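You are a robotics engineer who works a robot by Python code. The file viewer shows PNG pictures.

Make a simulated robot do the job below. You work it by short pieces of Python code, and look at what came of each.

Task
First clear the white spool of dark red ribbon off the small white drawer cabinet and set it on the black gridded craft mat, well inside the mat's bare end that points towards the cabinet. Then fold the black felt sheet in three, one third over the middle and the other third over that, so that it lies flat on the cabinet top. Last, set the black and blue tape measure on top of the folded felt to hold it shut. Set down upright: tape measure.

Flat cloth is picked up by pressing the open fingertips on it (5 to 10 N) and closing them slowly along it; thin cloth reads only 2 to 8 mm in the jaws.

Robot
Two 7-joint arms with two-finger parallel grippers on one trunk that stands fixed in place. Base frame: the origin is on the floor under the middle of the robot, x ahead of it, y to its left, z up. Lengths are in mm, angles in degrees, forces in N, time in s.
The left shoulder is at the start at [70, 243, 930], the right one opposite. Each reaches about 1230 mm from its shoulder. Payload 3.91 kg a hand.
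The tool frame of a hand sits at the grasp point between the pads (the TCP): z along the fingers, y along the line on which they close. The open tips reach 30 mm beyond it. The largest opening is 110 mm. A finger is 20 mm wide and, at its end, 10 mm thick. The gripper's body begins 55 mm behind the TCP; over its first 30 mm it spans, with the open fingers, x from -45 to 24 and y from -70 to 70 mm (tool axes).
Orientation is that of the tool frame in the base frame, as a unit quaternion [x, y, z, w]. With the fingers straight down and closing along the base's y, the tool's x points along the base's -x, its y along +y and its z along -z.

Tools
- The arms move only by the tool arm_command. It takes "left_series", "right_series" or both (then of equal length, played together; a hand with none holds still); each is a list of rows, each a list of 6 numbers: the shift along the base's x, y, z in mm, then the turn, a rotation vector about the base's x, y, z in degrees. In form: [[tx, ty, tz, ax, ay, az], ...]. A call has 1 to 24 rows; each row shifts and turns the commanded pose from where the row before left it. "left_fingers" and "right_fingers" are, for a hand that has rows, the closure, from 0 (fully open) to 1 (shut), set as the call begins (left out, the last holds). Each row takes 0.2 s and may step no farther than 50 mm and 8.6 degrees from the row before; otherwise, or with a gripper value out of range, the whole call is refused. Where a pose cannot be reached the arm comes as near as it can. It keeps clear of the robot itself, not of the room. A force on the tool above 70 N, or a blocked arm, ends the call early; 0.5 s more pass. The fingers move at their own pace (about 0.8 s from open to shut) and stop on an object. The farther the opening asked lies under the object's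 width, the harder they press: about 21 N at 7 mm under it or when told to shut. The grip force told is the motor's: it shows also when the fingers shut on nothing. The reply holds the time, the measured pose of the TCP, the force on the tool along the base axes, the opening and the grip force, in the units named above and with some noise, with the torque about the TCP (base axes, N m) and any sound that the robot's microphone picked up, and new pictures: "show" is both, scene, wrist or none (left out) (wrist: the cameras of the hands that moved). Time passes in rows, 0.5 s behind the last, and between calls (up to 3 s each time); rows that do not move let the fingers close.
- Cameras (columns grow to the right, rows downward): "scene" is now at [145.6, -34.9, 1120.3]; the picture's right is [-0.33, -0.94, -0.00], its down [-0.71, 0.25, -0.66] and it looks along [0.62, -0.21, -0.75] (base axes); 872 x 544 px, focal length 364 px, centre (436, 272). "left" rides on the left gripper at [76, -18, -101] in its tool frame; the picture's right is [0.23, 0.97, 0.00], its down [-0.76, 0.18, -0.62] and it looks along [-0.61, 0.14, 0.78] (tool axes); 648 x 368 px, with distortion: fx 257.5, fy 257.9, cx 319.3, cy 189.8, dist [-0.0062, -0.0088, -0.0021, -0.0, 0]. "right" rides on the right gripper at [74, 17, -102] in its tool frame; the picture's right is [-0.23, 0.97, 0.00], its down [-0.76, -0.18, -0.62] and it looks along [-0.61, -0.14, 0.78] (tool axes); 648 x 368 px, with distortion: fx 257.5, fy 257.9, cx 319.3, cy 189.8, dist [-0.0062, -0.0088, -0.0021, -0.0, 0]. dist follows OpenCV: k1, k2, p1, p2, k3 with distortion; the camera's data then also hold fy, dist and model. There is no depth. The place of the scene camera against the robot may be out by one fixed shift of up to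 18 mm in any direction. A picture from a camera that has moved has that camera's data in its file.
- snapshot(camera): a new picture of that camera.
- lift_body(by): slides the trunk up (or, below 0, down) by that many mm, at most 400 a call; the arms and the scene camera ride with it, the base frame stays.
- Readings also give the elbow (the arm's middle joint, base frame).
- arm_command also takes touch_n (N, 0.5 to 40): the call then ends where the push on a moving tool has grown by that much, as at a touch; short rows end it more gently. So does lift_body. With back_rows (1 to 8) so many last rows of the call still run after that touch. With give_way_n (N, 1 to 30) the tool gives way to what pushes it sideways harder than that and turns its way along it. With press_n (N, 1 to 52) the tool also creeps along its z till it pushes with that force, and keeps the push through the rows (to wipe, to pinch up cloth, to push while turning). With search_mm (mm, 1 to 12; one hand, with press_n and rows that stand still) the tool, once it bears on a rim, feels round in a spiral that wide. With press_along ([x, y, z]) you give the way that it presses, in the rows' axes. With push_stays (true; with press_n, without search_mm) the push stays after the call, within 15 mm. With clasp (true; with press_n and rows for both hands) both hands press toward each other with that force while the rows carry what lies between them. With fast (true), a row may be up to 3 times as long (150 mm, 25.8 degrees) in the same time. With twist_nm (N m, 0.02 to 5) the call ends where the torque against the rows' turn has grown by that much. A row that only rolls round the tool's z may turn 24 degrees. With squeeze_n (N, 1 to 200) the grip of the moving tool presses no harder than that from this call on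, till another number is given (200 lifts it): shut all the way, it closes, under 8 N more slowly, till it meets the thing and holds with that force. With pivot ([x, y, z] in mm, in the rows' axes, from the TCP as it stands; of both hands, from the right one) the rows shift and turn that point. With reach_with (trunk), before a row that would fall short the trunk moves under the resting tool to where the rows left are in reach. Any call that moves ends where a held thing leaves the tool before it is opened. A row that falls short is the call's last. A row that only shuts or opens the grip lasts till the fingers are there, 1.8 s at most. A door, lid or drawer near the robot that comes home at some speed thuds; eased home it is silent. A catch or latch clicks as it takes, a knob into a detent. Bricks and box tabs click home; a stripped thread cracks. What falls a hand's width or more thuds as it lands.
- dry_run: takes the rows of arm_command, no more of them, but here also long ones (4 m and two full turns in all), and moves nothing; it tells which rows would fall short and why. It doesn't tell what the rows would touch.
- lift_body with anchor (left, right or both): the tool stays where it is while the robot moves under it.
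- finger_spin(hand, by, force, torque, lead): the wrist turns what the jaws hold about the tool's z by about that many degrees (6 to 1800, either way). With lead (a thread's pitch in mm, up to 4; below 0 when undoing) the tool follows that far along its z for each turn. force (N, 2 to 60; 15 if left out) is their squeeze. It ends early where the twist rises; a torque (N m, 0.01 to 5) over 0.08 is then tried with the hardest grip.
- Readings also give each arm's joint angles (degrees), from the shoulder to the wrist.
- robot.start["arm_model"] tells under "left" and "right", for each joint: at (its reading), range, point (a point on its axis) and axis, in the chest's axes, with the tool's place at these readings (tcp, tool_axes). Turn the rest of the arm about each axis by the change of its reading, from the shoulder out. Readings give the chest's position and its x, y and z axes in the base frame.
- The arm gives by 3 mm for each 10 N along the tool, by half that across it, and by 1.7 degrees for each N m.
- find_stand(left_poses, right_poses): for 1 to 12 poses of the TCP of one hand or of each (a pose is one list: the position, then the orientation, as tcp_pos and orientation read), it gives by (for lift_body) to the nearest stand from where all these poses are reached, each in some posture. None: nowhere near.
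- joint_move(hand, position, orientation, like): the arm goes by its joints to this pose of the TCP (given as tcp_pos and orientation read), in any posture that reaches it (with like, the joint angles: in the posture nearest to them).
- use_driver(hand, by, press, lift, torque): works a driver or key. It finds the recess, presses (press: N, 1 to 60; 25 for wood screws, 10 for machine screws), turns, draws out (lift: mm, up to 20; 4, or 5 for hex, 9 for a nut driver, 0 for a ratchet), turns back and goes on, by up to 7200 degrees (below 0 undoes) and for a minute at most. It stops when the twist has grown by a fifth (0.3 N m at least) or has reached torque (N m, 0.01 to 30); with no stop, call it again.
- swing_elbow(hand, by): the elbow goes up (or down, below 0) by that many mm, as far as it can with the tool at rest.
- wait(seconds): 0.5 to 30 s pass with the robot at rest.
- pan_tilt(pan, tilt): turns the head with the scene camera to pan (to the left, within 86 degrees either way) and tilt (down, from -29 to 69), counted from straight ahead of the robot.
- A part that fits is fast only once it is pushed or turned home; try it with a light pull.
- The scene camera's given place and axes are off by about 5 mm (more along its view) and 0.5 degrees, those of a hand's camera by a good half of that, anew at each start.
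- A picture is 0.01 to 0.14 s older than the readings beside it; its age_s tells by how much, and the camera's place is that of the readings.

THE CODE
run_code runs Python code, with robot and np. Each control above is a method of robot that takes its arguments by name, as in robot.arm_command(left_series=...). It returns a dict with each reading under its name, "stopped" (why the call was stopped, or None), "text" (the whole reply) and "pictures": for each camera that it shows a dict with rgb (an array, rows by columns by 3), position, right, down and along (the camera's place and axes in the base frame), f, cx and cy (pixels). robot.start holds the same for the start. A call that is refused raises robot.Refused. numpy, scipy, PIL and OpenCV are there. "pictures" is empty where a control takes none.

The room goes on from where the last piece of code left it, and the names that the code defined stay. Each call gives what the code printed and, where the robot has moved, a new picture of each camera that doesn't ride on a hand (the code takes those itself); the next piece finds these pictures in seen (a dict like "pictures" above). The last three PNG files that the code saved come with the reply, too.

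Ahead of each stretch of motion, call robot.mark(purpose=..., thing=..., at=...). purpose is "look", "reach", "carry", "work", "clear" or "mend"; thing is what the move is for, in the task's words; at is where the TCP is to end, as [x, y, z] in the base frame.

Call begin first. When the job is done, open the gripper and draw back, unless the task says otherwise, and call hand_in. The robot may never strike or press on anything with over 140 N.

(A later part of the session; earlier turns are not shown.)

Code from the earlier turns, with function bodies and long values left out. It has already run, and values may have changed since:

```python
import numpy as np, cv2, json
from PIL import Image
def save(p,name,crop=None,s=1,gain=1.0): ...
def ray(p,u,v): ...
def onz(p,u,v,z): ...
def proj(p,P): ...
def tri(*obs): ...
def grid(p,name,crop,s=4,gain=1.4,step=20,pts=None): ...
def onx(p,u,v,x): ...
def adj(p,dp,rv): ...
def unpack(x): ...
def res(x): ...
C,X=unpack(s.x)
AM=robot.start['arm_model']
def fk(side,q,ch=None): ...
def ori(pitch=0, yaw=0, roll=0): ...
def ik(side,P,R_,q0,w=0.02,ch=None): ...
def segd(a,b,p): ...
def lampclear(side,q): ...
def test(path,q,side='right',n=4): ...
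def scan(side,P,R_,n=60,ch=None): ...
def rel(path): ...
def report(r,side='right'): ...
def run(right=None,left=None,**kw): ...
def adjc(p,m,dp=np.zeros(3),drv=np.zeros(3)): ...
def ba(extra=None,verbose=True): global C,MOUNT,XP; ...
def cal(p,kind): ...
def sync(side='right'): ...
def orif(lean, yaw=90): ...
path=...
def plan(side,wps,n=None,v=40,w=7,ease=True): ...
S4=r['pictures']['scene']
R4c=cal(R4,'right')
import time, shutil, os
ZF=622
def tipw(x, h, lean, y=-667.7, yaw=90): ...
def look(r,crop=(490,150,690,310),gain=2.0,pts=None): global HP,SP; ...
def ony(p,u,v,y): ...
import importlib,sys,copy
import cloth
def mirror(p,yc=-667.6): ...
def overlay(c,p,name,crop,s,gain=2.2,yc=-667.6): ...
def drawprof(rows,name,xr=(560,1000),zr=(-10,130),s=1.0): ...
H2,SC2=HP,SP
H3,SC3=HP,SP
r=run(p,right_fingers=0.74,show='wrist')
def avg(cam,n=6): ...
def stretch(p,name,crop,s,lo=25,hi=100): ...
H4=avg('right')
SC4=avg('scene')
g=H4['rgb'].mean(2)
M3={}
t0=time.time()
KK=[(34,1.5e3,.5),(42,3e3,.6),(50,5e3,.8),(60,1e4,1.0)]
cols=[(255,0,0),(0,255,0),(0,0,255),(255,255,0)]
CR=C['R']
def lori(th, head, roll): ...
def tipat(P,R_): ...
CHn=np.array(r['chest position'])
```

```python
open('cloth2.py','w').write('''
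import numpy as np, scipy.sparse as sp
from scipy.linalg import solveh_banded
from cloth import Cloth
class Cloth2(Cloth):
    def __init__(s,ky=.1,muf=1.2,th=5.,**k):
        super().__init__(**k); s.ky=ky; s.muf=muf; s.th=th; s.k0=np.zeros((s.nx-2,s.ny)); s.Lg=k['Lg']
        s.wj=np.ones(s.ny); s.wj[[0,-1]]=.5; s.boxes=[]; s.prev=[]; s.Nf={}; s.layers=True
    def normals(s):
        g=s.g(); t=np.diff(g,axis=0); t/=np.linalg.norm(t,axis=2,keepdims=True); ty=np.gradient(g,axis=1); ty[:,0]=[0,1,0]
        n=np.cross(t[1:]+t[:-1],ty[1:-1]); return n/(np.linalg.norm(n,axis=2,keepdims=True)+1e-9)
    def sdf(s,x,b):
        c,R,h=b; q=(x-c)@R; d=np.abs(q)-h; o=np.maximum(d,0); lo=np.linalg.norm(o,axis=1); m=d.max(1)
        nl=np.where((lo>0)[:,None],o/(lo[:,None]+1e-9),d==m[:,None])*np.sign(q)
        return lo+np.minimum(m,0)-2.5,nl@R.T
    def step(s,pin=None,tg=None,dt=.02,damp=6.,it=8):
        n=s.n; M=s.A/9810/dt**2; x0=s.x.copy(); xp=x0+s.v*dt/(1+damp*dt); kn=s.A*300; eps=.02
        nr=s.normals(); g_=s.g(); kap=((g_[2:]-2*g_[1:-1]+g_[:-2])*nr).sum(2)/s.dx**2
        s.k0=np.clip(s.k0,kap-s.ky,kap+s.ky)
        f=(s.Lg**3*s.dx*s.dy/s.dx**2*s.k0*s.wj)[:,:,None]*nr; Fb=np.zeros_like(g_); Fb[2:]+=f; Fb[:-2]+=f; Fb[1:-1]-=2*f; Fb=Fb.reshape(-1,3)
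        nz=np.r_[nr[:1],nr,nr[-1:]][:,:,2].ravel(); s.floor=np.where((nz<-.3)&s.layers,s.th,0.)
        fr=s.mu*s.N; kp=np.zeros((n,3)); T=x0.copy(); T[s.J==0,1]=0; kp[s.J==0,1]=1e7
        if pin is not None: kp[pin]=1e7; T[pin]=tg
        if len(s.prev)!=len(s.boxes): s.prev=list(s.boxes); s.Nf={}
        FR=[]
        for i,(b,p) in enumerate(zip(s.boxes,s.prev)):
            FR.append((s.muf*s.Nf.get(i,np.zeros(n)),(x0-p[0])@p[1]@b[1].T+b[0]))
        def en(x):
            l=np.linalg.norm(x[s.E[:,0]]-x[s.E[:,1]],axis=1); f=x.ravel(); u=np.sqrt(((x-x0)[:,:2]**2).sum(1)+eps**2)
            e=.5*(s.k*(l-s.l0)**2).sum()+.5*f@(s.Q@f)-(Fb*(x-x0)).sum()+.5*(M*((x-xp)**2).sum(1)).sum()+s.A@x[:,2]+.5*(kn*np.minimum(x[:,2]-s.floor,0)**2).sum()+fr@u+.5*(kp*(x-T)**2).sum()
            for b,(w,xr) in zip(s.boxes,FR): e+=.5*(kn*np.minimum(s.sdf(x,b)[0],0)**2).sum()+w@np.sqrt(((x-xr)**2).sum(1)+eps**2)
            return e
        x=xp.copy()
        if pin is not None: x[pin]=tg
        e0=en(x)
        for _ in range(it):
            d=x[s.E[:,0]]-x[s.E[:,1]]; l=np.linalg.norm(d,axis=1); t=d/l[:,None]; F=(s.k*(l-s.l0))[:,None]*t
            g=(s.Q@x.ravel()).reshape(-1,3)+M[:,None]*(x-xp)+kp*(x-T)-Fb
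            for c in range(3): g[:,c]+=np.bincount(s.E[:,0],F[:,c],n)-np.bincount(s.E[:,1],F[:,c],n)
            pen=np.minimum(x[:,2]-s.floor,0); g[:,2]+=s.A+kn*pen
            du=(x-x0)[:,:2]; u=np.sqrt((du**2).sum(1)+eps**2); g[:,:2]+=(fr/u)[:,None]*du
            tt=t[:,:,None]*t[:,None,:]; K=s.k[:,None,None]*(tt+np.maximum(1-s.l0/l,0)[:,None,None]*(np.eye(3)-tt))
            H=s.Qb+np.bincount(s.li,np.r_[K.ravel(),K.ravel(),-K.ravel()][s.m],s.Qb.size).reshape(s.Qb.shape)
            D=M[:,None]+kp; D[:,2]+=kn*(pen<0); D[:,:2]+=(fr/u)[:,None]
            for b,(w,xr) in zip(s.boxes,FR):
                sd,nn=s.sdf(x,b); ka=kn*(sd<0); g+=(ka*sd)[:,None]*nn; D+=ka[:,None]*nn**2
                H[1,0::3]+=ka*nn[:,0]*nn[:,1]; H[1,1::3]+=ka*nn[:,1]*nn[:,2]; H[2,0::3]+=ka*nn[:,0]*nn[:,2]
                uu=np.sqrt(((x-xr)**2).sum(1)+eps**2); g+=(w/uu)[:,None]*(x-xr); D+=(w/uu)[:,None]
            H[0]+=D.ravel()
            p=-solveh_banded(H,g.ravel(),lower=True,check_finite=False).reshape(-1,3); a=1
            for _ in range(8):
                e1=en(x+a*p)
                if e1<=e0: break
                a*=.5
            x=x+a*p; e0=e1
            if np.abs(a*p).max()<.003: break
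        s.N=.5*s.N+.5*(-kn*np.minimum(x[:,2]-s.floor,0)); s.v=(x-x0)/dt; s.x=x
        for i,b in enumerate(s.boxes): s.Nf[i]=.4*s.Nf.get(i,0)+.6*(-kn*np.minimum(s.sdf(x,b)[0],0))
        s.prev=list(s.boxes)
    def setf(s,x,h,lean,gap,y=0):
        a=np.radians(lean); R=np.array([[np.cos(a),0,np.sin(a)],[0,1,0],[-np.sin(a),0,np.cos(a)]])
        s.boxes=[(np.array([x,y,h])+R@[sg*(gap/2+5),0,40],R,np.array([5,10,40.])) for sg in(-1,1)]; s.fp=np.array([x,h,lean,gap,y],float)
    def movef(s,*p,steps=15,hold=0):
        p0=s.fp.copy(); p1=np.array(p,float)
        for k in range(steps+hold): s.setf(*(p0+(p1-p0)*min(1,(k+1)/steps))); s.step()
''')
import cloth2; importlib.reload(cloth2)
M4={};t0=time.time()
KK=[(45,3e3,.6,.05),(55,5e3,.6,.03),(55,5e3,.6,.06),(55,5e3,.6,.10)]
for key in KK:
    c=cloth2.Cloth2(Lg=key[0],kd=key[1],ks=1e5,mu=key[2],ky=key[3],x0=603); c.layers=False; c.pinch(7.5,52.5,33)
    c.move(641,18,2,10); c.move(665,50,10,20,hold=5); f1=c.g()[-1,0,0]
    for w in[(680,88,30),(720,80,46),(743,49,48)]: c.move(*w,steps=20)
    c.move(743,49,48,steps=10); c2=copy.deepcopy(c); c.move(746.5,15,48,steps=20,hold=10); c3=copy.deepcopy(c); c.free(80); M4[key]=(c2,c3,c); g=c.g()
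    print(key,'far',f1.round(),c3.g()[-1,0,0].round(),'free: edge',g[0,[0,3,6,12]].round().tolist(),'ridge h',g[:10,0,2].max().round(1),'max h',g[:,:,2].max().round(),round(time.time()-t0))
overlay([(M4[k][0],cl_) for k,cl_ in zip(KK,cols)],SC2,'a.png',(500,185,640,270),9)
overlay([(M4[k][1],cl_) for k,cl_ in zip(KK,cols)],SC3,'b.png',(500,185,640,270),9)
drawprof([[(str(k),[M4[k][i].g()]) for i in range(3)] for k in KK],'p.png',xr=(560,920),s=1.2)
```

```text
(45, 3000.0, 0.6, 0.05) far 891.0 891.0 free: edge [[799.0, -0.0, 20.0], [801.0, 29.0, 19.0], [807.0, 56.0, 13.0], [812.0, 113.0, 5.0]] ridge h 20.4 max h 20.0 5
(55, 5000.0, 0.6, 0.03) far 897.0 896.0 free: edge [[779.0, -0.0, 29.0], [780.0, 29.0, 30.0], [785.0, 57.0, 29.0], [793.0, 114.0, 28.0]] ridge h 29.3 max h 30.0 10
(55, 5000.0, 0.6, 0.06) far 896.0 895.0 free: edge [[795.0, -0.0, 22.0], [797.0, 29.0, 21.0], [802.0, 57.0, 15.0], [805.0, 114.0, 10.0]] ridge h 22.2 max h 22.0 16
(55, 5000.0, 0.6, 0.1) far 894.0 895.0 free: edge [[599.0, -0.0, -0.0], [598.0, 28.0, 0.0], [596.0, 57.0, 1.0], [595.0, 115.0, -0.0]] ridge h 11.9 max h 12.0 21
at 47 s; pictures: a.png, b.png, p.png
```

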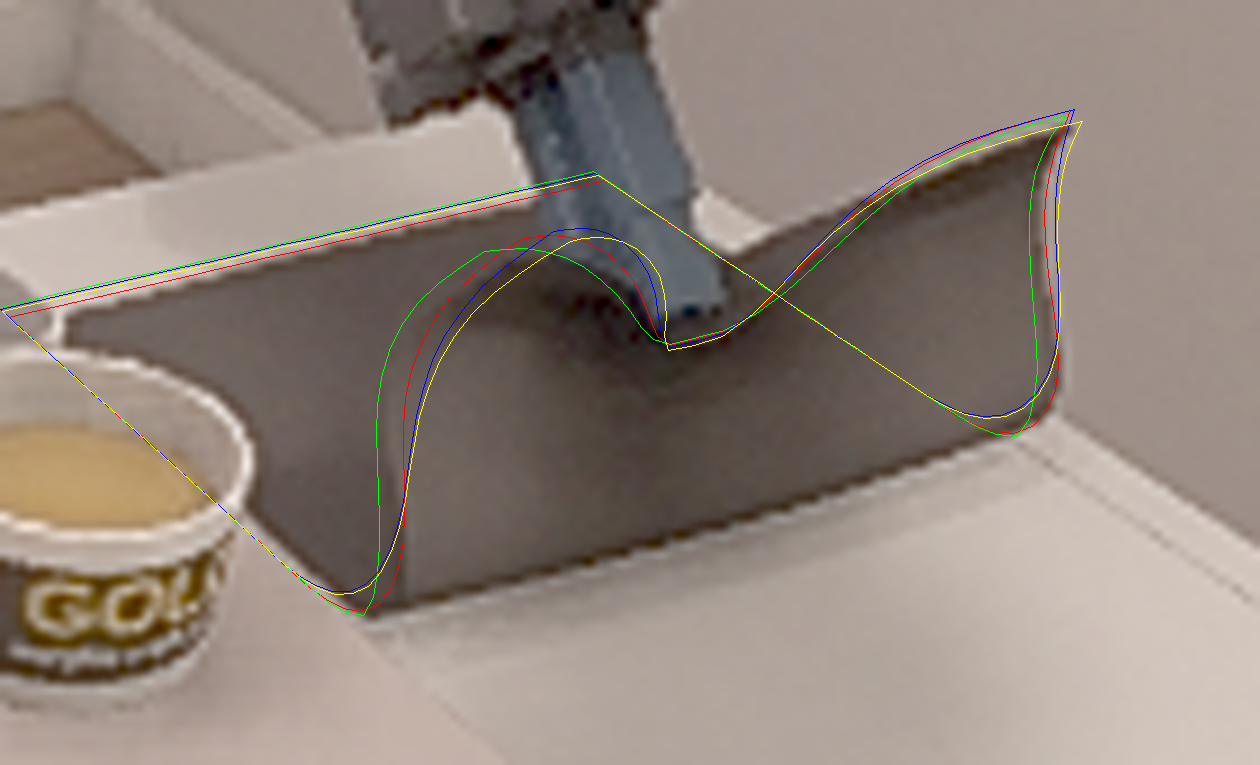

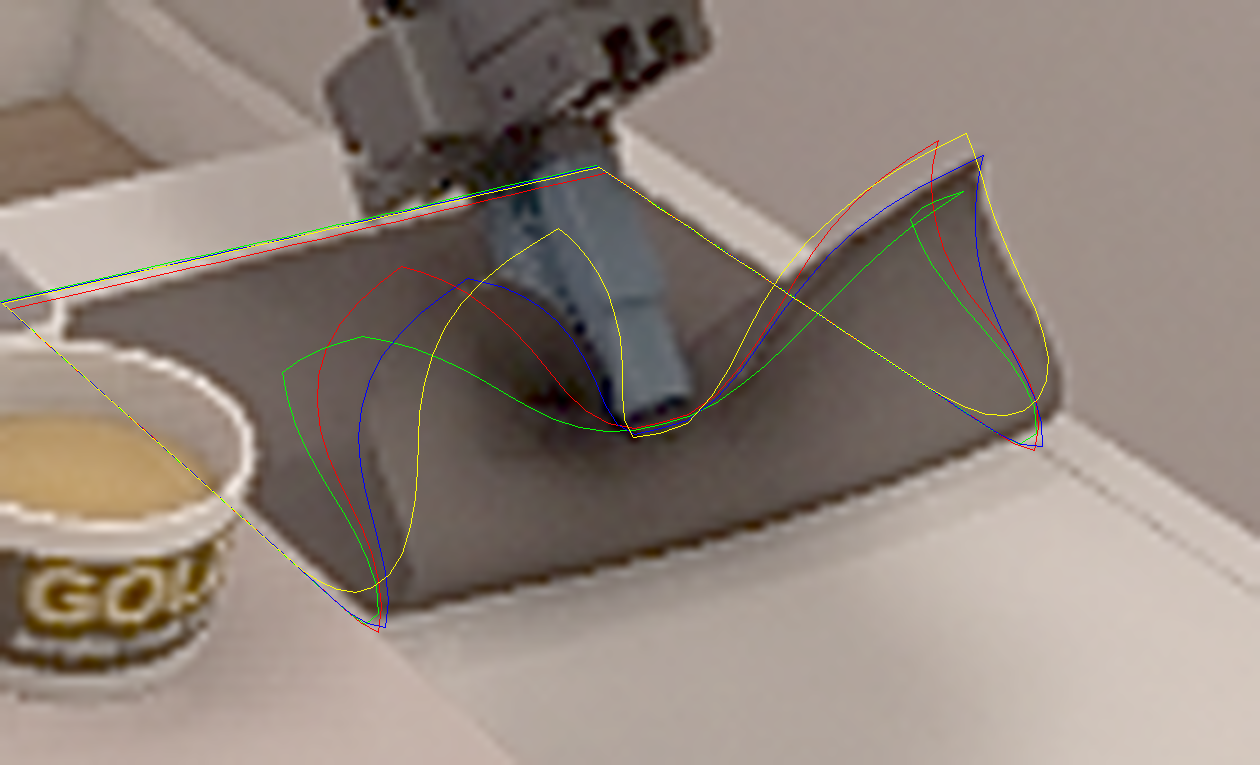

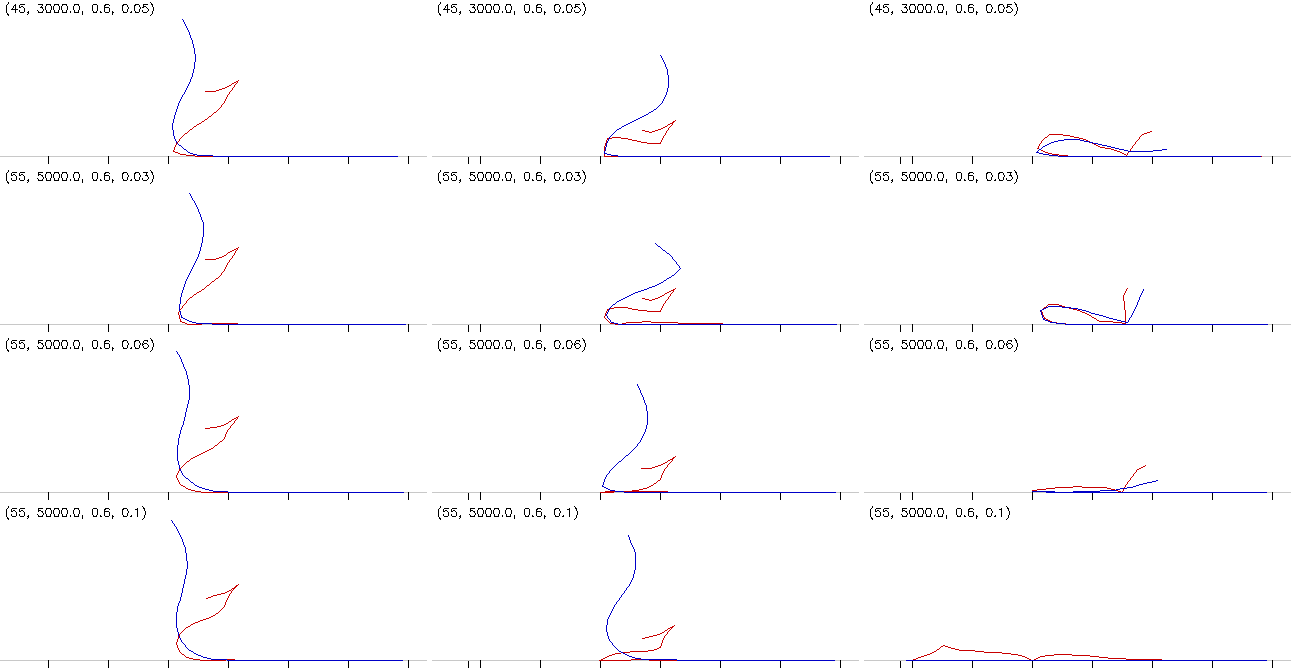

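```python
def simseq(key,verbose=True):
    c=cloth2.Cloth2(Lg=key[0],kd=key[1],ks=1e5,mu=key[2],ky=key[3],x0=588); c.layers=False; c.pinch(7.5,45,27)
    x=c.pose[0]; row=[]
    def snap(l): row.append((l,[c.g().copy()]))
    for w in[(x+6,25,3),(x+30,70,15),(x+65,98,28),(x+110,85,32),(x+135,50,22)]: c.move(*w,steps=14)
    c.layers=True; snap(f'{key} over')
    c.move(x+137,12,0,steps=20,hold=3); snap('down')
    xf=x+137; c.setf(xf,12,0,10); c.movef(xf+25,12,0,60,0,steps=25,hold=15); snap('open')
    xo=xf-10
    c.movef(xo+10,12,0,10,0,steps=12); snap('closed')
    xi=xo+20; xc=c.g()[:,0,0].min(); print('crease x',xc.round(),'xi',round(xi),'edge',c.g()[0,0].round(),'far',c.g()[-1,0,0].round())
    def pose(lean,d,h):  # inner tip centre at xi, height h; tips d apart
        a=np.radians(lean); return (xi-d/2*np.cos(a),h+d/2*np.sin(a),lean,d-10)
    d=xi-xc-9
    c.movef(*pose(30,20,13),0,steps=8); c.movef(*pose(30,d,13),0,steps=12,hold=5); snap('guard')
    c.movef(*pose(0,d,8),0,steps=15,hold=3); snap('press 0')
    t=copy.deepcopy(c); t.movef(*pose(0,d,120),0,steps=25,hold=30); row.append(('free?',[t.g().copy()]))
    for y in (48,95):
        y0=c.fp[4]; c.movef(*pose(25,d,16),y0,steps=8); c.movef(*pose(25,d,16),y,steps=10); c.movef(*pose(0,d,8),y,steps=12,hold=3); snap(f'press {y}')
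        t=copy.deepcopy(c); t.movef(*pose(0,d,120),y,steps=25,hold=30); row.append(('free?',[t.g().copy()])); print(y,'h',t.g()[:,:,2].max().round(),'edge',t.g()[0,[0,-1]].round().tolist())
    return row
t0=time.time(); rows=[]
for key in [(45,3e3,.6,.12),(55,5e3,.6,.11)]:
    row=simseq(key); rows+= [row[:4],row[4:8],row[8:]]; print(time.time()-t0)
drawprof(rows,'p.png',xr=(600,900),s=1.15)
```

```text
crease x 691.0 xi 761 edge [742.   0.  10.] far 877.0
48 h 7.0 edge [[581.0, -0.0, 0.0], [577.0, 115.0, -0.0]]
95 h 7.0 edge [[580.0, -0.0, 0.0], [577.0, 115.0, -0.0]]
18.571115255355835
crease x 697.0 xi 761 edge [735.   0.  13.] far 878.0
48 h 10.0 edge [[582.0, -0.0, -0.0], [578.0, 115.0, -0.0]]
95 h 10.0 edge [[582.0, -0.0, -0.0], [578.0, 115.0, -0.0]]
32.10084557533264
at 47 s; pictures: p.png
```

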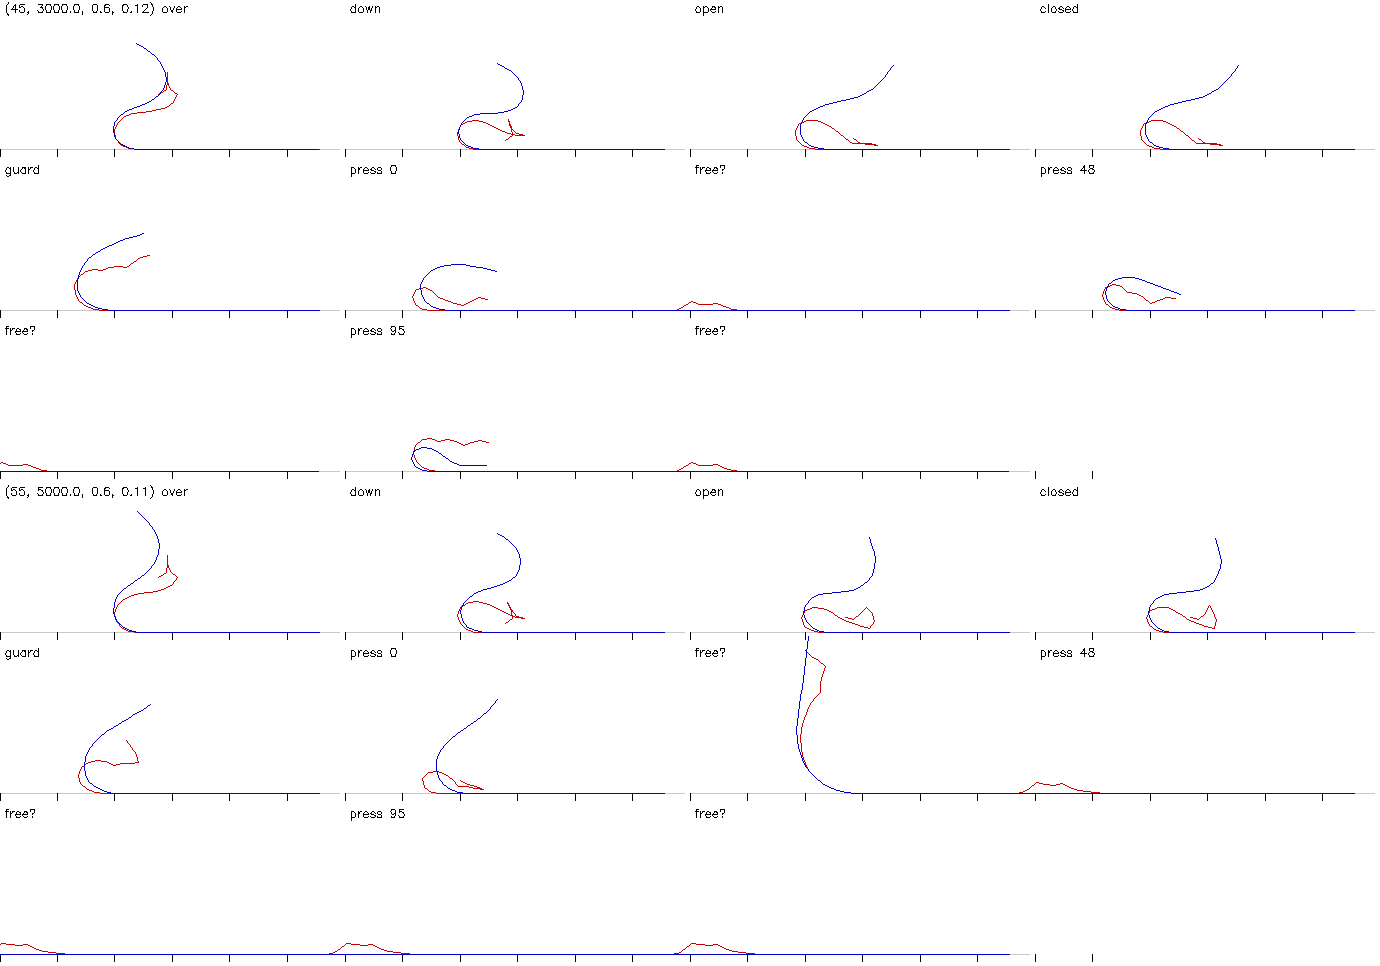

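```python
from scipy.optimize import minimize
def sdbox(P,lo,hi):
    d=np.maximum(np.array(lo)-P,P-np.array(hi)); return np.linalg.norm(np.maximum(d,0),axis=-1)+np.minimum(d.max(-1),0)
def envd(P):
    d=[sdbox(P,(452,-437,695),(1180,1300,740)),sdbox(P,(550,-808,0),(950,-530,620)),sdbox(P,(660,-407,740),(930,-190,805))]
    rr=np.hypot(P[:,0]-607,P[:,1]+374)-35; dz=P[:,2]-787
    d.append(np.hypot(np.maximum(rr,0),np.maximum(dz,0))+np.minimum(np.maximum(rr,dz),0))
    return np.array(d)
def spheres(side,q,ch):
    t,A,pts=fk(side,q,ch); L=lambda a,b,n:np.linspace(a,b,n)
    P=np.vstack([L(pts[1],pts[3],6),L(pts[3],pts[5],12),[pts[5]],L(pts[5],t-A[:,2]*90,3),[t+A@[x,y,-80] for x in(-15,0) for y in(-40,0,40)],[t+A@[78,17 if side=='right' else -18,-108]]])
    R_=np.r_[[65]*6,np.linspace(55,38,12),50,[45]*3,[32]*6,28]
    return t+30*A[:,2],A,P,R_
lo,hi=np.array(AM['left']['range']).T
def best(T,n=8):
    rng=np.random.default_rng(1); out=[]
    for i in range(n):
        x0=np.r_[[rng.uniform(70,120),-20,rng.uniform(-110,-70),60,rng.uniform(-150,150),rng.uniform(-90,90),rng.uniform(-150,150)],rng.uniform(0,200),0]
        ch=lambda x:CHn+[0,0,x[7]]
        def ineq(x):
            tp,A,P,R_=spheres('left',x[:7],ch(x)); return (envd(P)-R_).min(0)-x[8]
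        s=minimize(lambda x:-x[8],x0,method='SLSQP',bounds=list(zip(lo+2,hi-2))+[(-100,500),(-200,200)],constraints=[{'type':'eq','fun':lambda x:spheres('left',x[:7],ch(x))[0]-T},{'type':'ineq','fun':ineq}],options=dict(maxiter=80))
        tp,A,P,R_=spheres('left',s.x[:7],ch(s.x))
        if np.linalg.norm(tp-T)<1 and ineq(s.x).min()>-1: out.append((s.x[8],s.x,A[:,2]))
    return max(out,key=lambda o:o[0]) if out else None
t0=time.time()
for T in[(570,-565,630),(610,-570,630),(650,-570,630),(700,-570,630),(610,-600,630)]:
    b=best(np.array(T,float),4)
    print(T,None if b is None else (round(b[0]),b[1].round(),b[2].round(2)),round(time.time()-t0))
```

```text
(570, -565, 630) (48, array([ 35., -21., -88.,  73., 130.,  69., -67., 116.,  48.]), array([ 0.93, -0.37, -0.06])) 4
(610, -570, 630) (26, array([ 59., -21., -91.,  70.,  31., -67.,  60., 157.,  26.]), array([ 0.43, -0.4 , -0.81])) 8
(650, -570, 630) (26, array([  57.,  -13.,  -71.,   63.,  -32.,   41.,   46., -100.,   26.]), array([-0.33, -0.93,  0.19])) 11
(700, -570, 630) (27, array([ 43., -17., -57.,  58., -53.,  37., -45.,   2.,  27.]), array([-0.08, -0.98,  0.19])) 15
(610, -600, 630) (17, array([ 55., -21., -91.,  66.,  29., -53.,  74., 192.,  17.]), array([ 0.39, -0.55, -0.74])) 19
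at 47 s; pictures: none, as the robot has not moved
```

```python
def simseq(key,xo_rel=140,ys=(48,95)):
    c=cloth2.Cloth2(Lg=key[0],kd=key[1],ks=1e5,mu=key[2],ky=key[3],x0=588); c.layers=False; c.pinch(0,45,36)
    x=c.pose[0]; row=[]
    def snap(l): row.append((l,[c.g().copy()]))
    for w in[(x+6,25,3),(x+30,72,18),(x+65,100,35),(x+110,88,40),(x+xo_rel,52,28)]: c.move(*w,steps=14)
    c.layers=True; snap(f'{key} over')
    xf=x+xo_rel
    c.move(xf,10,0,steps=20,hold=3); snap('down')
    c.setf(xf,10,0,10); c.movef(xf+22,10,0,54,0,steps=25,hold=15); snap('open')
    xo=xf-10
    c.movef(xo+11,10,0,12,0,steps=12); snap('closed')
    xi=xo+22; g=c.g(); sg=np.interp(-xi,-g[:9,0,0],np.arange(9)*7.5); sb=300-(g[-1,0,0]-xi); d=(sb-sg)/2-11
    print('xf',round(xf),'xi',round(xi),'sg',round(sg),'sb',round(sb),'d',round(d),'edge',g[0,0].round(),'far',g[-1,0,0].round())
    def pose(lean,d,h):
        a=np.radians(lean); return (xi-d/2*np.cos(a),h+d/2*np.sin(a),lean,d-10)
    c.movef(*pose(30,22,11),0,steps=8); c.movef(*pose(30,d,11),0,steps=12,hold=5); snap('guard')
    c.movef(*pose(0,d,8),0,steps=15,hold=3); snap('press 0')
    t=copy.deepcopy(c); t.movef(*pose(0,d,120),0,steps=25,hold=30); row.append(('free?',[t.g().copy()]))
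    for y in ys:
        y0=c.fp[4]; c.movef(*pose(25,d,14),y0,steps=8); c.movef(*pose(25,d,14),y,steps=10); c.movef(*pose(0,d,8),y,steps=12,hold=3); snap(f'press {y}')
        t=copy.deepcopy(c); t.movef(*pose(0,d,120),y,steps=25,hold=30); row.append(('free?',[t.g().copy()])); print(y,'h',t.g()[:,:,2].max().round(),'edge',t.g()[0,[0,-1]].round().tolist())
    return row
t0=time.time(); rows=[]
for key in [(45,3e3,.6,.11),(55,5e3,.6,.11)]:
    row=simseq(key); rows+= [row[:4],row[4:8],row[8:]]; print(time.time()-t0)
drawprof(rows,'p.png',xr=(600,900),s=1.15)
```

```text
xf 751 xi 763 sg 0 sb 190 d 84 edge [747.   0.  20.] far 872.0
48 h 14.0 edge [[581.0, -0.0, -0.0], [573.0, 114.0, -0.0]]
95 h 15.0 edge [[582.0, -0.0, -0.0], [574.0, 114.0, 4.0]]
12.197911500930786
xf 751 xi 763 sg 0 sb 190 d 84 edge [743.   0.  23.] far 873.0
48 h 13.0 edge [[580.0, -0.0, -0.0], [573.0, 114.0, -0.0]]
95 h 15.0 edge [[581.0, -0.0, -0.0], [574.0, 114.0, 7.0]]
25.210875988006592
at 47 s; pictures: p.png
```

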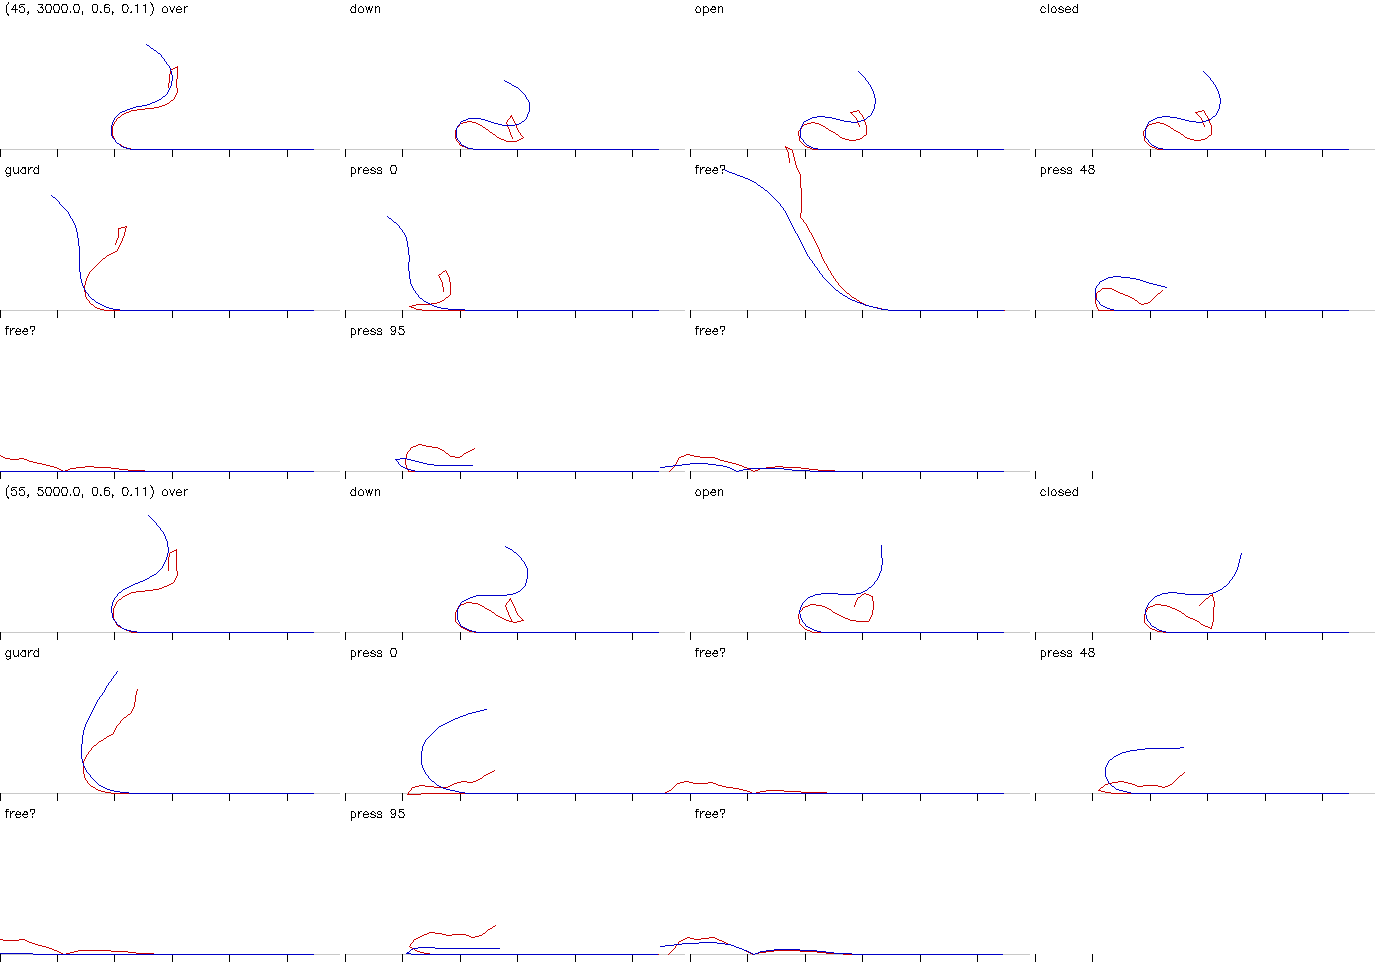

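```python
src=open('cloth2.py').read()
src=src.replace("s.floor=np.where((nz<-.3)&s.layers,s.th,0.)","s.floor=np.where(x0[:,0]<550,-500,np.where((nz<-.3)&s.layers,s.th,0.))")
src+='''
    def setg(s,x,h,phi,y):
        # (x,h): front corner F of the finger tip; phi>0: fingers point to +x; y: finger's middle
        a=np.radians(-phi); R=np.array([[np.cos(a),0,np.sin(a)],[0,1,0],[-np.sin(a),0,np.cos(a)]]); F=np.array([x,0,h])
        s.boxes=[(F+R@[-10,y,42.5],R,np.array([10,5,42.5])),(F+R@[-10,0,115],R,np.array([24,56,30.])),(F+R@[10,0,115],R,np.array([15,18,30.]))]; s.fp=np.array([x,h,phi,y],float)
    def moveg(s,*p,steps=15,hold=0):
        p0=s.fp.copy(); p1=np.array(p,float)
        for k in range(steps+hold): s.setg(*(p0+(p1-p0)*min(1,(k+1)/steps))); s.step()
'''
open('cloth2.py','w').write(src); importlib.reload(cloth2)
def drawprof2(rows,name,xr=(480,860),zr=(-40,150),s=.9):
    W=int((xr[1]-xr[0])*s);Hh=int((zr[1]-zr[0])*s); nc=max(len(r) for r in rows)
    im=np.full((Hh*len(rows),W*nc,3),255,np.uint8)
    for i,row in enumerate(rows):
        for j,(lab,g,boxes) in enumerate(row):
            t=np.full((Hh,W,3),255,np.uint8); f=lambda P:(np.c_[(P[:,0]-xr[0])*s,(zr[1]-P[:,2])*s]).astype(np.int32)
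            cv2.polylines(t,[f(np.array([[550,0,-40],[550,0,0],[xr[1]-5,0,0]]))],False,(200,200,200),1)
            for x in range(600,1000,50): cv2.polylines(t,[f(np.array([[x,0,0],[x,0,-6]]))],False,(0,0,0),1)
            for c_,R_,h_ in boxes: cv2.polylines(t,[f(np.array([c_+R_@(h_*[a,0,b]) for a,b in[(1,1),(1,-1),(-1,-1),(-1,1)]]))],True,(120,120,120),1)
            for jj,col in((0,(200,0,0)),(g.shape[1]//2,(0,160,0)),(-1,(0,0,200))): cv2.polylines(t,[f(g[:,jj])],False,col,1)
            cv2.circle(t,tuple(f(g[[int(round((g.shape[0]-1)/3))],g.shape[1]//2])[0].tolist()),2,(0,0,0),-1)
            cv2.putText(t,lab,(4,12),0,.4,(0,0,0),1); im[i*Hh:(i+1)*Hh,j*W:(j+1)*W]=t
    Image.fromarray(im).save(name)
def sweep(key,path,x0=520):
    c=cloth2.Cloth2(Lg=key[0],kd=key[1],ks=1e5,mu=key[2],ky=key[3],muf=key[4],x0=x0); c.setg(545,-20,70,57.5); row=[]
    for w in path:
        c.moveg(*w,57.5,steps=16); row.append((f'{key} {w}',c.g().copy(),list(c.boxes)))
    g=c.g(); print(key,'edge',g[0,[0,6,12]].round().tolist(),'far',g[-1,0,0].round(),'crease s',g[:,6,0].argmin()*7.5,'x',g[:,6,0].min().round(),'h',g[:,:,2].max(0)[[0,3,6,9,12]].round())
    t=copy.deepcopy(c); t.moveg(w[0],120,w[2],57.5,steps=20,hold=30); row.append(('free',t.g().copy(),[])); print('  free h',t.g()[:,:,2].max().round(),'edge',t.g()[0,0].round())
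    return row,c
path=[(546,8,70),(562,50,60),(595,72,30),(620,66,0),(622,45,-20),(632,28,-40),(628,16,-45),(624,7,-45)]
rows=[];t0=time.time()
for key in [(45,3e3,.6,.11,1.2),(55,5e3,.6,.11,1.2),(45,3e3,.35,.11,1.2)]:
    row,c=sweep(key,path); rows+=[row[1:5],row[5:]]; print(round(time.time()-t0))
drawprof2(rows,'p.png')
```

```text
Traceback (most recent call last):
  File "code44", line 13, in <module>
    open('cloth2.py','w').write(src); importlib.reload(cloth2)
                                      ~~~~~~~~~~~~~~~~^^^^^^^^
ImportError: module cloth2 not in sys.modules
at 47 s; pictures: none, as the robot has not moved
```

```python
import types
def loadmod():
    m=types.ModuleType('cl'); exec(open('cloth.py').read(),m.__dict__); exec(open('cloth2.py').read().replace('from cloth import Cloth',''),m.__dict__); return m
cloth2=loadmod()
def drawprof2(rows,name,xr=(480,860),zr=(-40,150),s=.9):
    W=int((xr[1]-xr[0])*s);Hh=int((zr[1]-zr[0])*s); nc=max(len(r) for r in rows)
    im=np.full((Hh*len(rows),W*nc,3),255,np.uint8)
    for i,row in enumerate(rows):
        for j,(lab,g,boxes) in enumerate(row):
            t=np.full((Hh,W,3),255,np.uint8); f=lambda P:(np.c_[(P[:,0]-xr[0])*s,(zr[1]-P[:,2])*s]).astype(np.int32)
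            cv2.polylines(t,[f(np.array([[550,0,-40],[550,0,0],[xr[1]-5,0,0]]))],False,(200,200,200),1)
            for x in range(600,1000,50): cv2.polylines(t,[f(np.array([[x,0,0],[x,0,-6]]))],False,(0,0,0),1)
            for c_,R_,h_ in boxes: cv2.polylines(t,[f(np.array([c_+R_@(h_*[a,0,b]) for a,b in[(1,1),(1,-1),(-1,-1),(-1,1)]]))],True,(120,120,120),1)
            for jj,col in((0,(200,0,0)),(g.shape[1]//2,(0,160,0)),(-1,(0,0,200))): cv2.polylines(t,[f(g[:,jj])],False,col,1)
            cv2.circle(t,tuple(f(g[[int(round((g.shape[0]-1)/3))],g.shape[1]//2])[0].tolist()),2,(0,0,0),-1)
            cv2.putText(t,lab,(4,12),0,.4,(0,0,0),1); im[i*Hh:(i+1)*Hh,j*W:(j+1)*W]=t
    Image.fromarray(im).save(name)
def sweep(key,path,x0=520):
    c=cloth2.Cloth2(Lg=key[0],kd=key[1],ks=1e5,mu=key[2],ky=key[3],muf=key[4],x0=x0); c.setg(545,-20,70,57.5); row=[]
    for w in path:
        c.moveg(*w,57.5,steps=16); row.append((f'{key} {w}',c.g().copy(),list(c.boxes)))
    g=c.g(); print(key,'edge',g[0,[0,6,12]].round().tolist(),'far',g[-1,0,0].round(),'crease s',g[:,6,0].argmin()*7.5,'x',g[:,6,0].min().round(),'h',g[:,:,2].max(0)[[0,3,6,9,12]].round())
    t=copy.deepcopy(c); t.moveg(w[0],120,w[2],57.5,steps=20,hold=30); row.append(('free',t.g().copy(),[])); print('  free h',t.g()[:,:,2].max().round(),'edge',t.g()[0,0].round())
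    return row,c
path=[(546,8,70),(562,50,60),(595,72,30),(620,66,0),(622,45,-20),(632,28,-40),(628,16,-45),(624,7,-45)]
rows=[];t0=time.time()
for key in [(45,3e3,.6,.11,1.2),(55,5e3,.6,.11,1.2),(45,3e3,.35,.11,1.2)]:
    row,c=sweep(key,path); rows+=[row[1:5],row[5:]]; print(round(time.time()-t0))
drawprof2(rows,'p.png')
```

```text
(45, 3000.0, 0.6, 0.11, 1.2) edge [[651.0, -0.0, 9.0], [650.0, 57.0, 5.0], [653.0, 112.0, 19.0]] far 820.0 crease s 67.5 x 591.0 h [23. 21. 19. 23. 29.]
  free h 0.0 edge [520.   0.  -2.]
8
(55, 5000.0, 0.6, 0.11, 1.2) edge [[651.0, -0.0, 11.0], [650.0, 57.0, 5.0], [655.0, 111.0, 22.0]] far 821.0 crease s 67.5 x 592.0 h [24. 22. 19. 24. 31.]
  free h 0.0 edge [521.   0.  -1.]
16
(45, 3000.0, 0.35, 0.11, 1.2) edge [[651.0, -0.0, 9.0], [650.0, 57.0, 5.0], [653.0, 112.0, 19.0]] far 821.0 crease s 67.5 x 591.0 h [23. 21. 19. 23. 29.]
  free h 0.0 edge [521.   0.  -2.]
24
at 47 s; pictures: p.png
```

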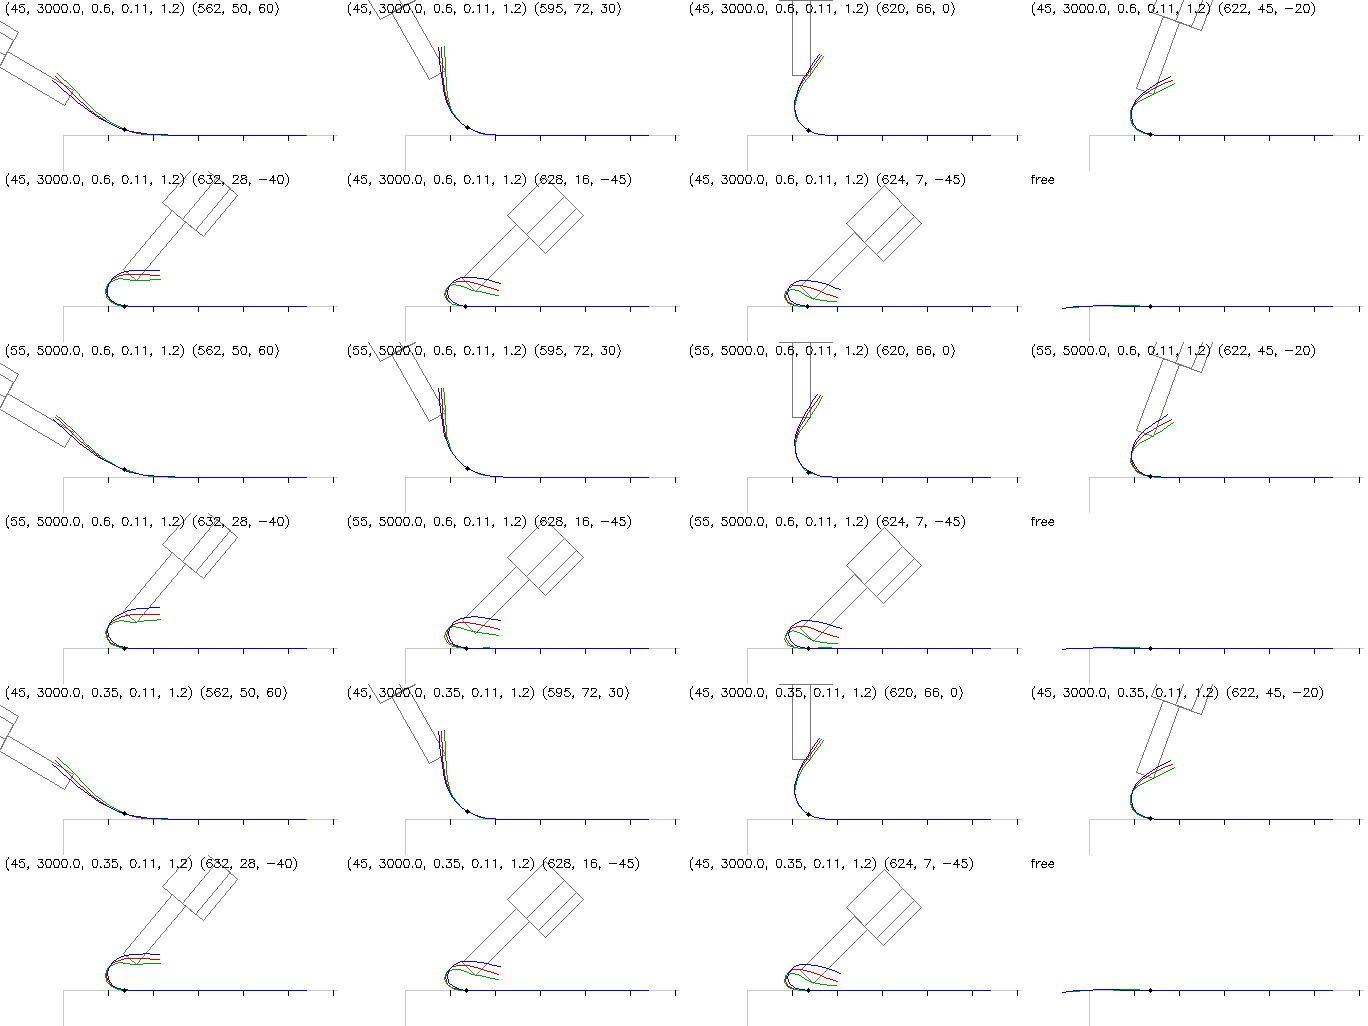

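```python
def sweep(key,path,x0=480,start=(507,-48,90,40),show=None):
    c=cloth2.Cloth2(Lg=key[0],kd=key[1],ks=1e5,mu=key[2],ky=key[3],muf=key[4],x0=x0); c.free(40); print(key,'droop',c.g()[0,0].round()); c.setg(*start); row=[]
    for w in path:
        c.moveg(*w,steps=16); row.append((f'{key[0]} {key[2]} {w}',c.g().copy(),list(c.boxes)))
    g=c.g(); print('  edge',g[0,[0,6,12]].round().tolist(),'far',g[-1,0,0].round(),'crease s',g[:,4,0].argmin()*7.5,'x',g[:,4,0].min().round(),'h',g[:,:,2].max(0)[[0,3,6,9,12]].round())
    t=copy.deepcopy(c); t.moveg(w[0],140,w[2],w[3],steps=20,hold=30); row.append(('free',t.g().copy(),[])); print('  free h',t.g()[:,:,2].max().round(),'edge',t.g()[0,0].round())
    return row,c
path=[(510,0,90,38),(520,48,90,38),(548,85,90,38),(585,95,90,38),(615,75,90,38),(626,50,90,38),(626,28,90,38)]
rows=[];t0=time.time(); SW={}
for key in [(45,3e3,.6,.11,1.2),(55,5e3,.6,.11,1.2),(45,3e3,.35,.11,.8)]:
    row,SW[key]=sweep(key,path); rows+=[row[0:4],row[4:]]; print(round(time.time()-t0))
drawprof2(rows,'p.png',xr=(430,810),zr=(-50,140))
print('furniture foot',onz(SC4,688,450,0).round(),onz(S4,688,450,0).round(),onz(C['R'],199,2,0).round(), 'wall',onz(C['R'],105,37,0).round(),onz(C['R'],250,262,0).round())
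grid(C['S0'],'a.png',(590,195,730,320),8,step=10)
```

```text
(45, 3000.0, 0.6, 0.11, 1.2) droop [503.  -0. -52.]
  edge [[503.0, 0.0, -52.0], [503.0, 58.0, -52.0], [503.0, 115.0, -52.0]] far 780.0 crease s 0.0 x 503.0 h [4. 4. 4. 3. 3.]
  free h 3.0 edge [503.  -0. -52.]
3
(55, 5000.0, 0.6, 0.11, 1.2) droop [491.  -0. -38.]
  edge [[680.0, -0.0, 5.0], [680.0, 57.0, 14.0], [679.0, 107.0, 40.0]] far 780.0 crease s 97.5 x 583.0 h [12.  8. 16. 32. 46.]
  free h 5.0 edge [490.  -0. -37.]
10
(45, 3000.0, 0.35, 0.11, 0.8) droop [503.  -0. -52.]
  edge [[503.0, 0.0, -52.0], [503.0, 58.0, -52.0], [503.0, 115.0, -52.0]] far 780.0 crease s 0.0 x 503.0 h [4. 4. 4. 3. 3.]
  free h 3.0 edge [503.  -0. -52.]
13
furniture foot [ 335. -978.    0.] [ 333. -993.    0.] [ 339. -969.    0.] wall [  351. -1383.     0.] [ 1809. -1385.     0.]
at 47 s; pictures: p.png, a.png
```

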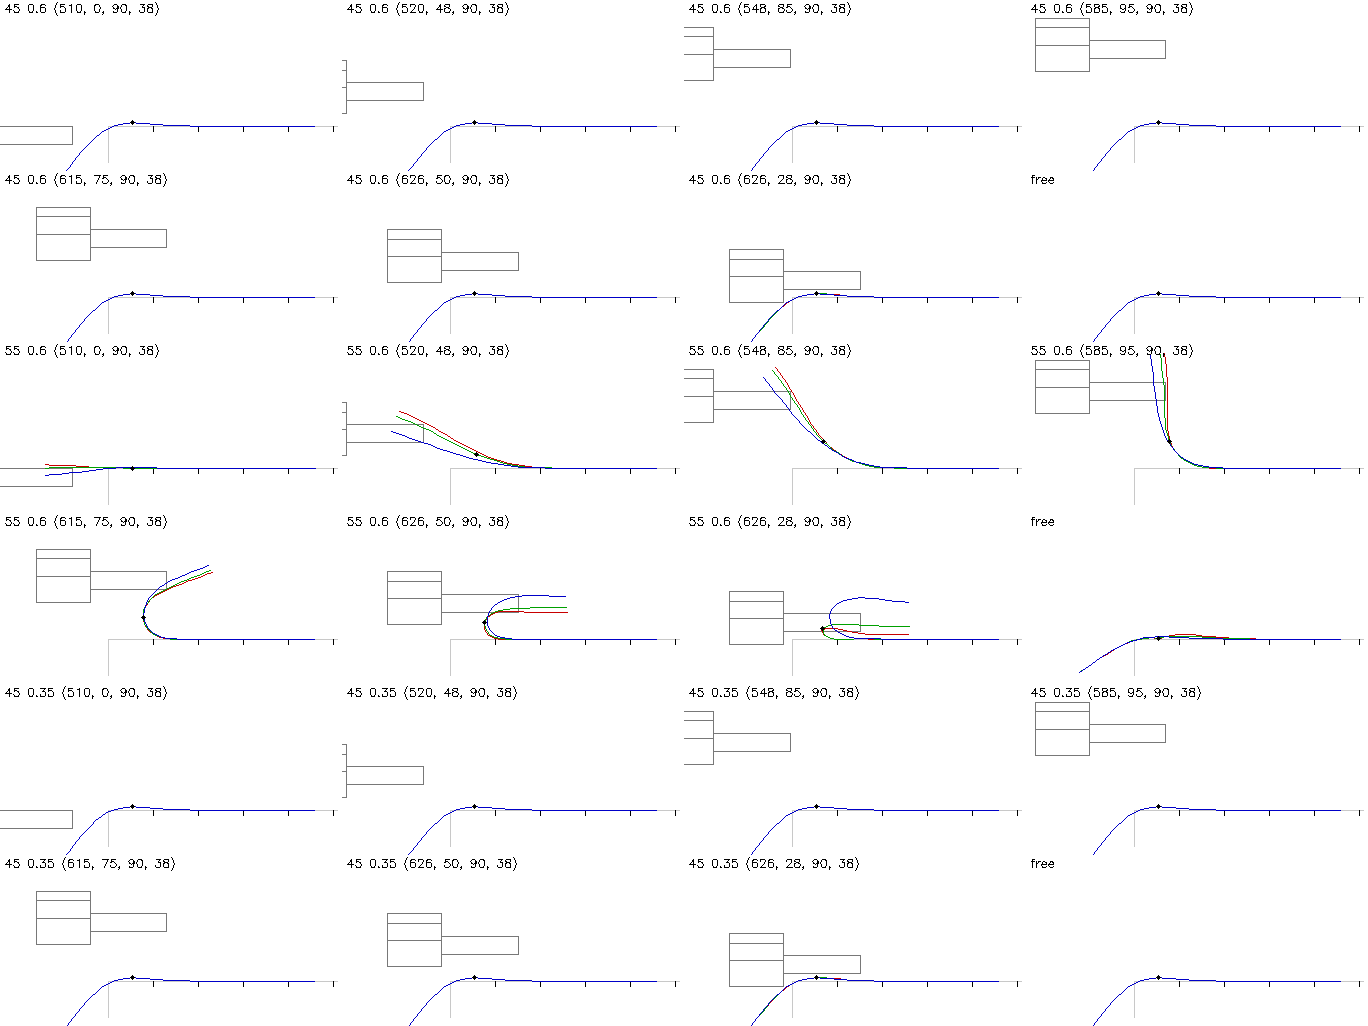

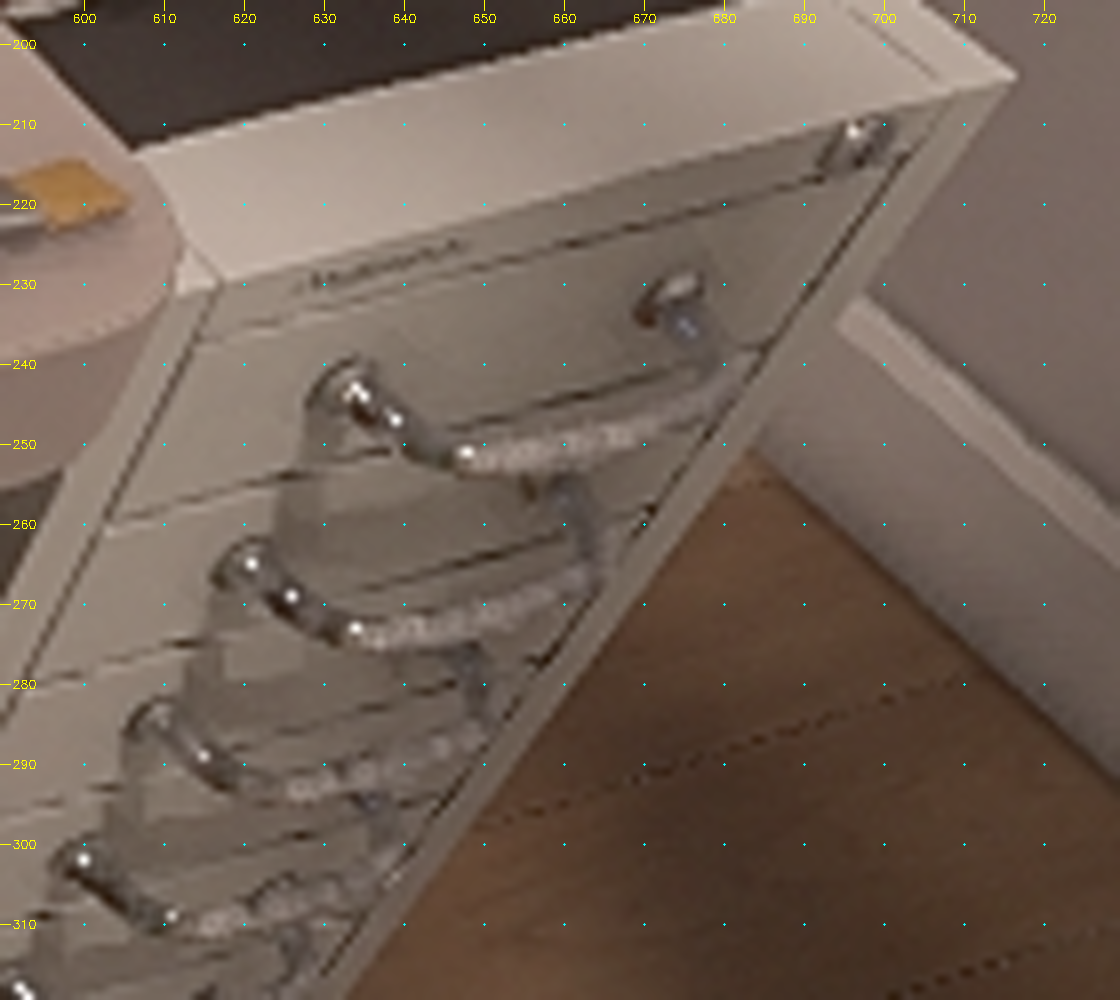

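```python
S0c=C['S0']
print('posts',onx(S0c,632.5,243,550).round(),onx(S0c,673,232,550).round(),'lock',onx(S0c,695.5,212.5,548).round(),'bar',ony(S0c,660,250,-669).round(),tri((S0c,660,250),(R4c,452,50)))
path=[(540,0,90,60),(548,45,90,60),(570,72,90,60),(598,78,90,60),(618,66,90,60),(626,48,90,60),(626,27,90,60),(626,58,90,60),(626,58,90,100),(626,27,90,100),(626,58,90,100),(626,58,90,20),(626,27,90,20)]
rows=[];t0=time.time(); SW={}
for key in [(45,3e3,.6,.11,1.2),(55,5e3,.6,.11,1.2)]:
    row,SW[key]=sweep(key,path,x0=499,start=(540,-36,90,60)); rows+=[row[0:4],[row[i] for i in(4,5,6,7)],[row[i] for i in(9,11,12,13)]]; print(round(time.time()-t0))
drawprof2(rows,'p.png',xr=(430,810),zr=(-50,140))
```

```text
posts [ 550. -616.  566.] [ 550. -725.  566.] lock [ 548. -752.  617.] bar [ 520. -669.  556.] (array([ 511.7, -665.2,  562.7]), [5.3, 5.3])
(45, 3000.0, 0.6, 0.11, 1.2) droop [503.  -0. -19.]
  edge [[689.0, 0.0, 5.0], [688.0, 58.0, 5.0], [685.0, 115.0, 7.0]] far 796.0 crease s 97.5 x 594.0 h [ 6.  7. 16. 21. 24.]
  free h 24.0 edge [684.   0.   5.]
13
(55, 5000.0, 0.6, 0.11, 1.2) droop [500.  -0. -11.]
  edge [[690.0, 0.0, 5.0], [689.0, 57.0, 12.0], [689.0, 113.0, 26.0]] far 797.0 crease s 97.5 x 595.0 h [ 6.  8. 17. 25. 31.]
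  free h 7.0 edge [502.  -0. -20.]
22
at 47 s; pictures: p.png
```

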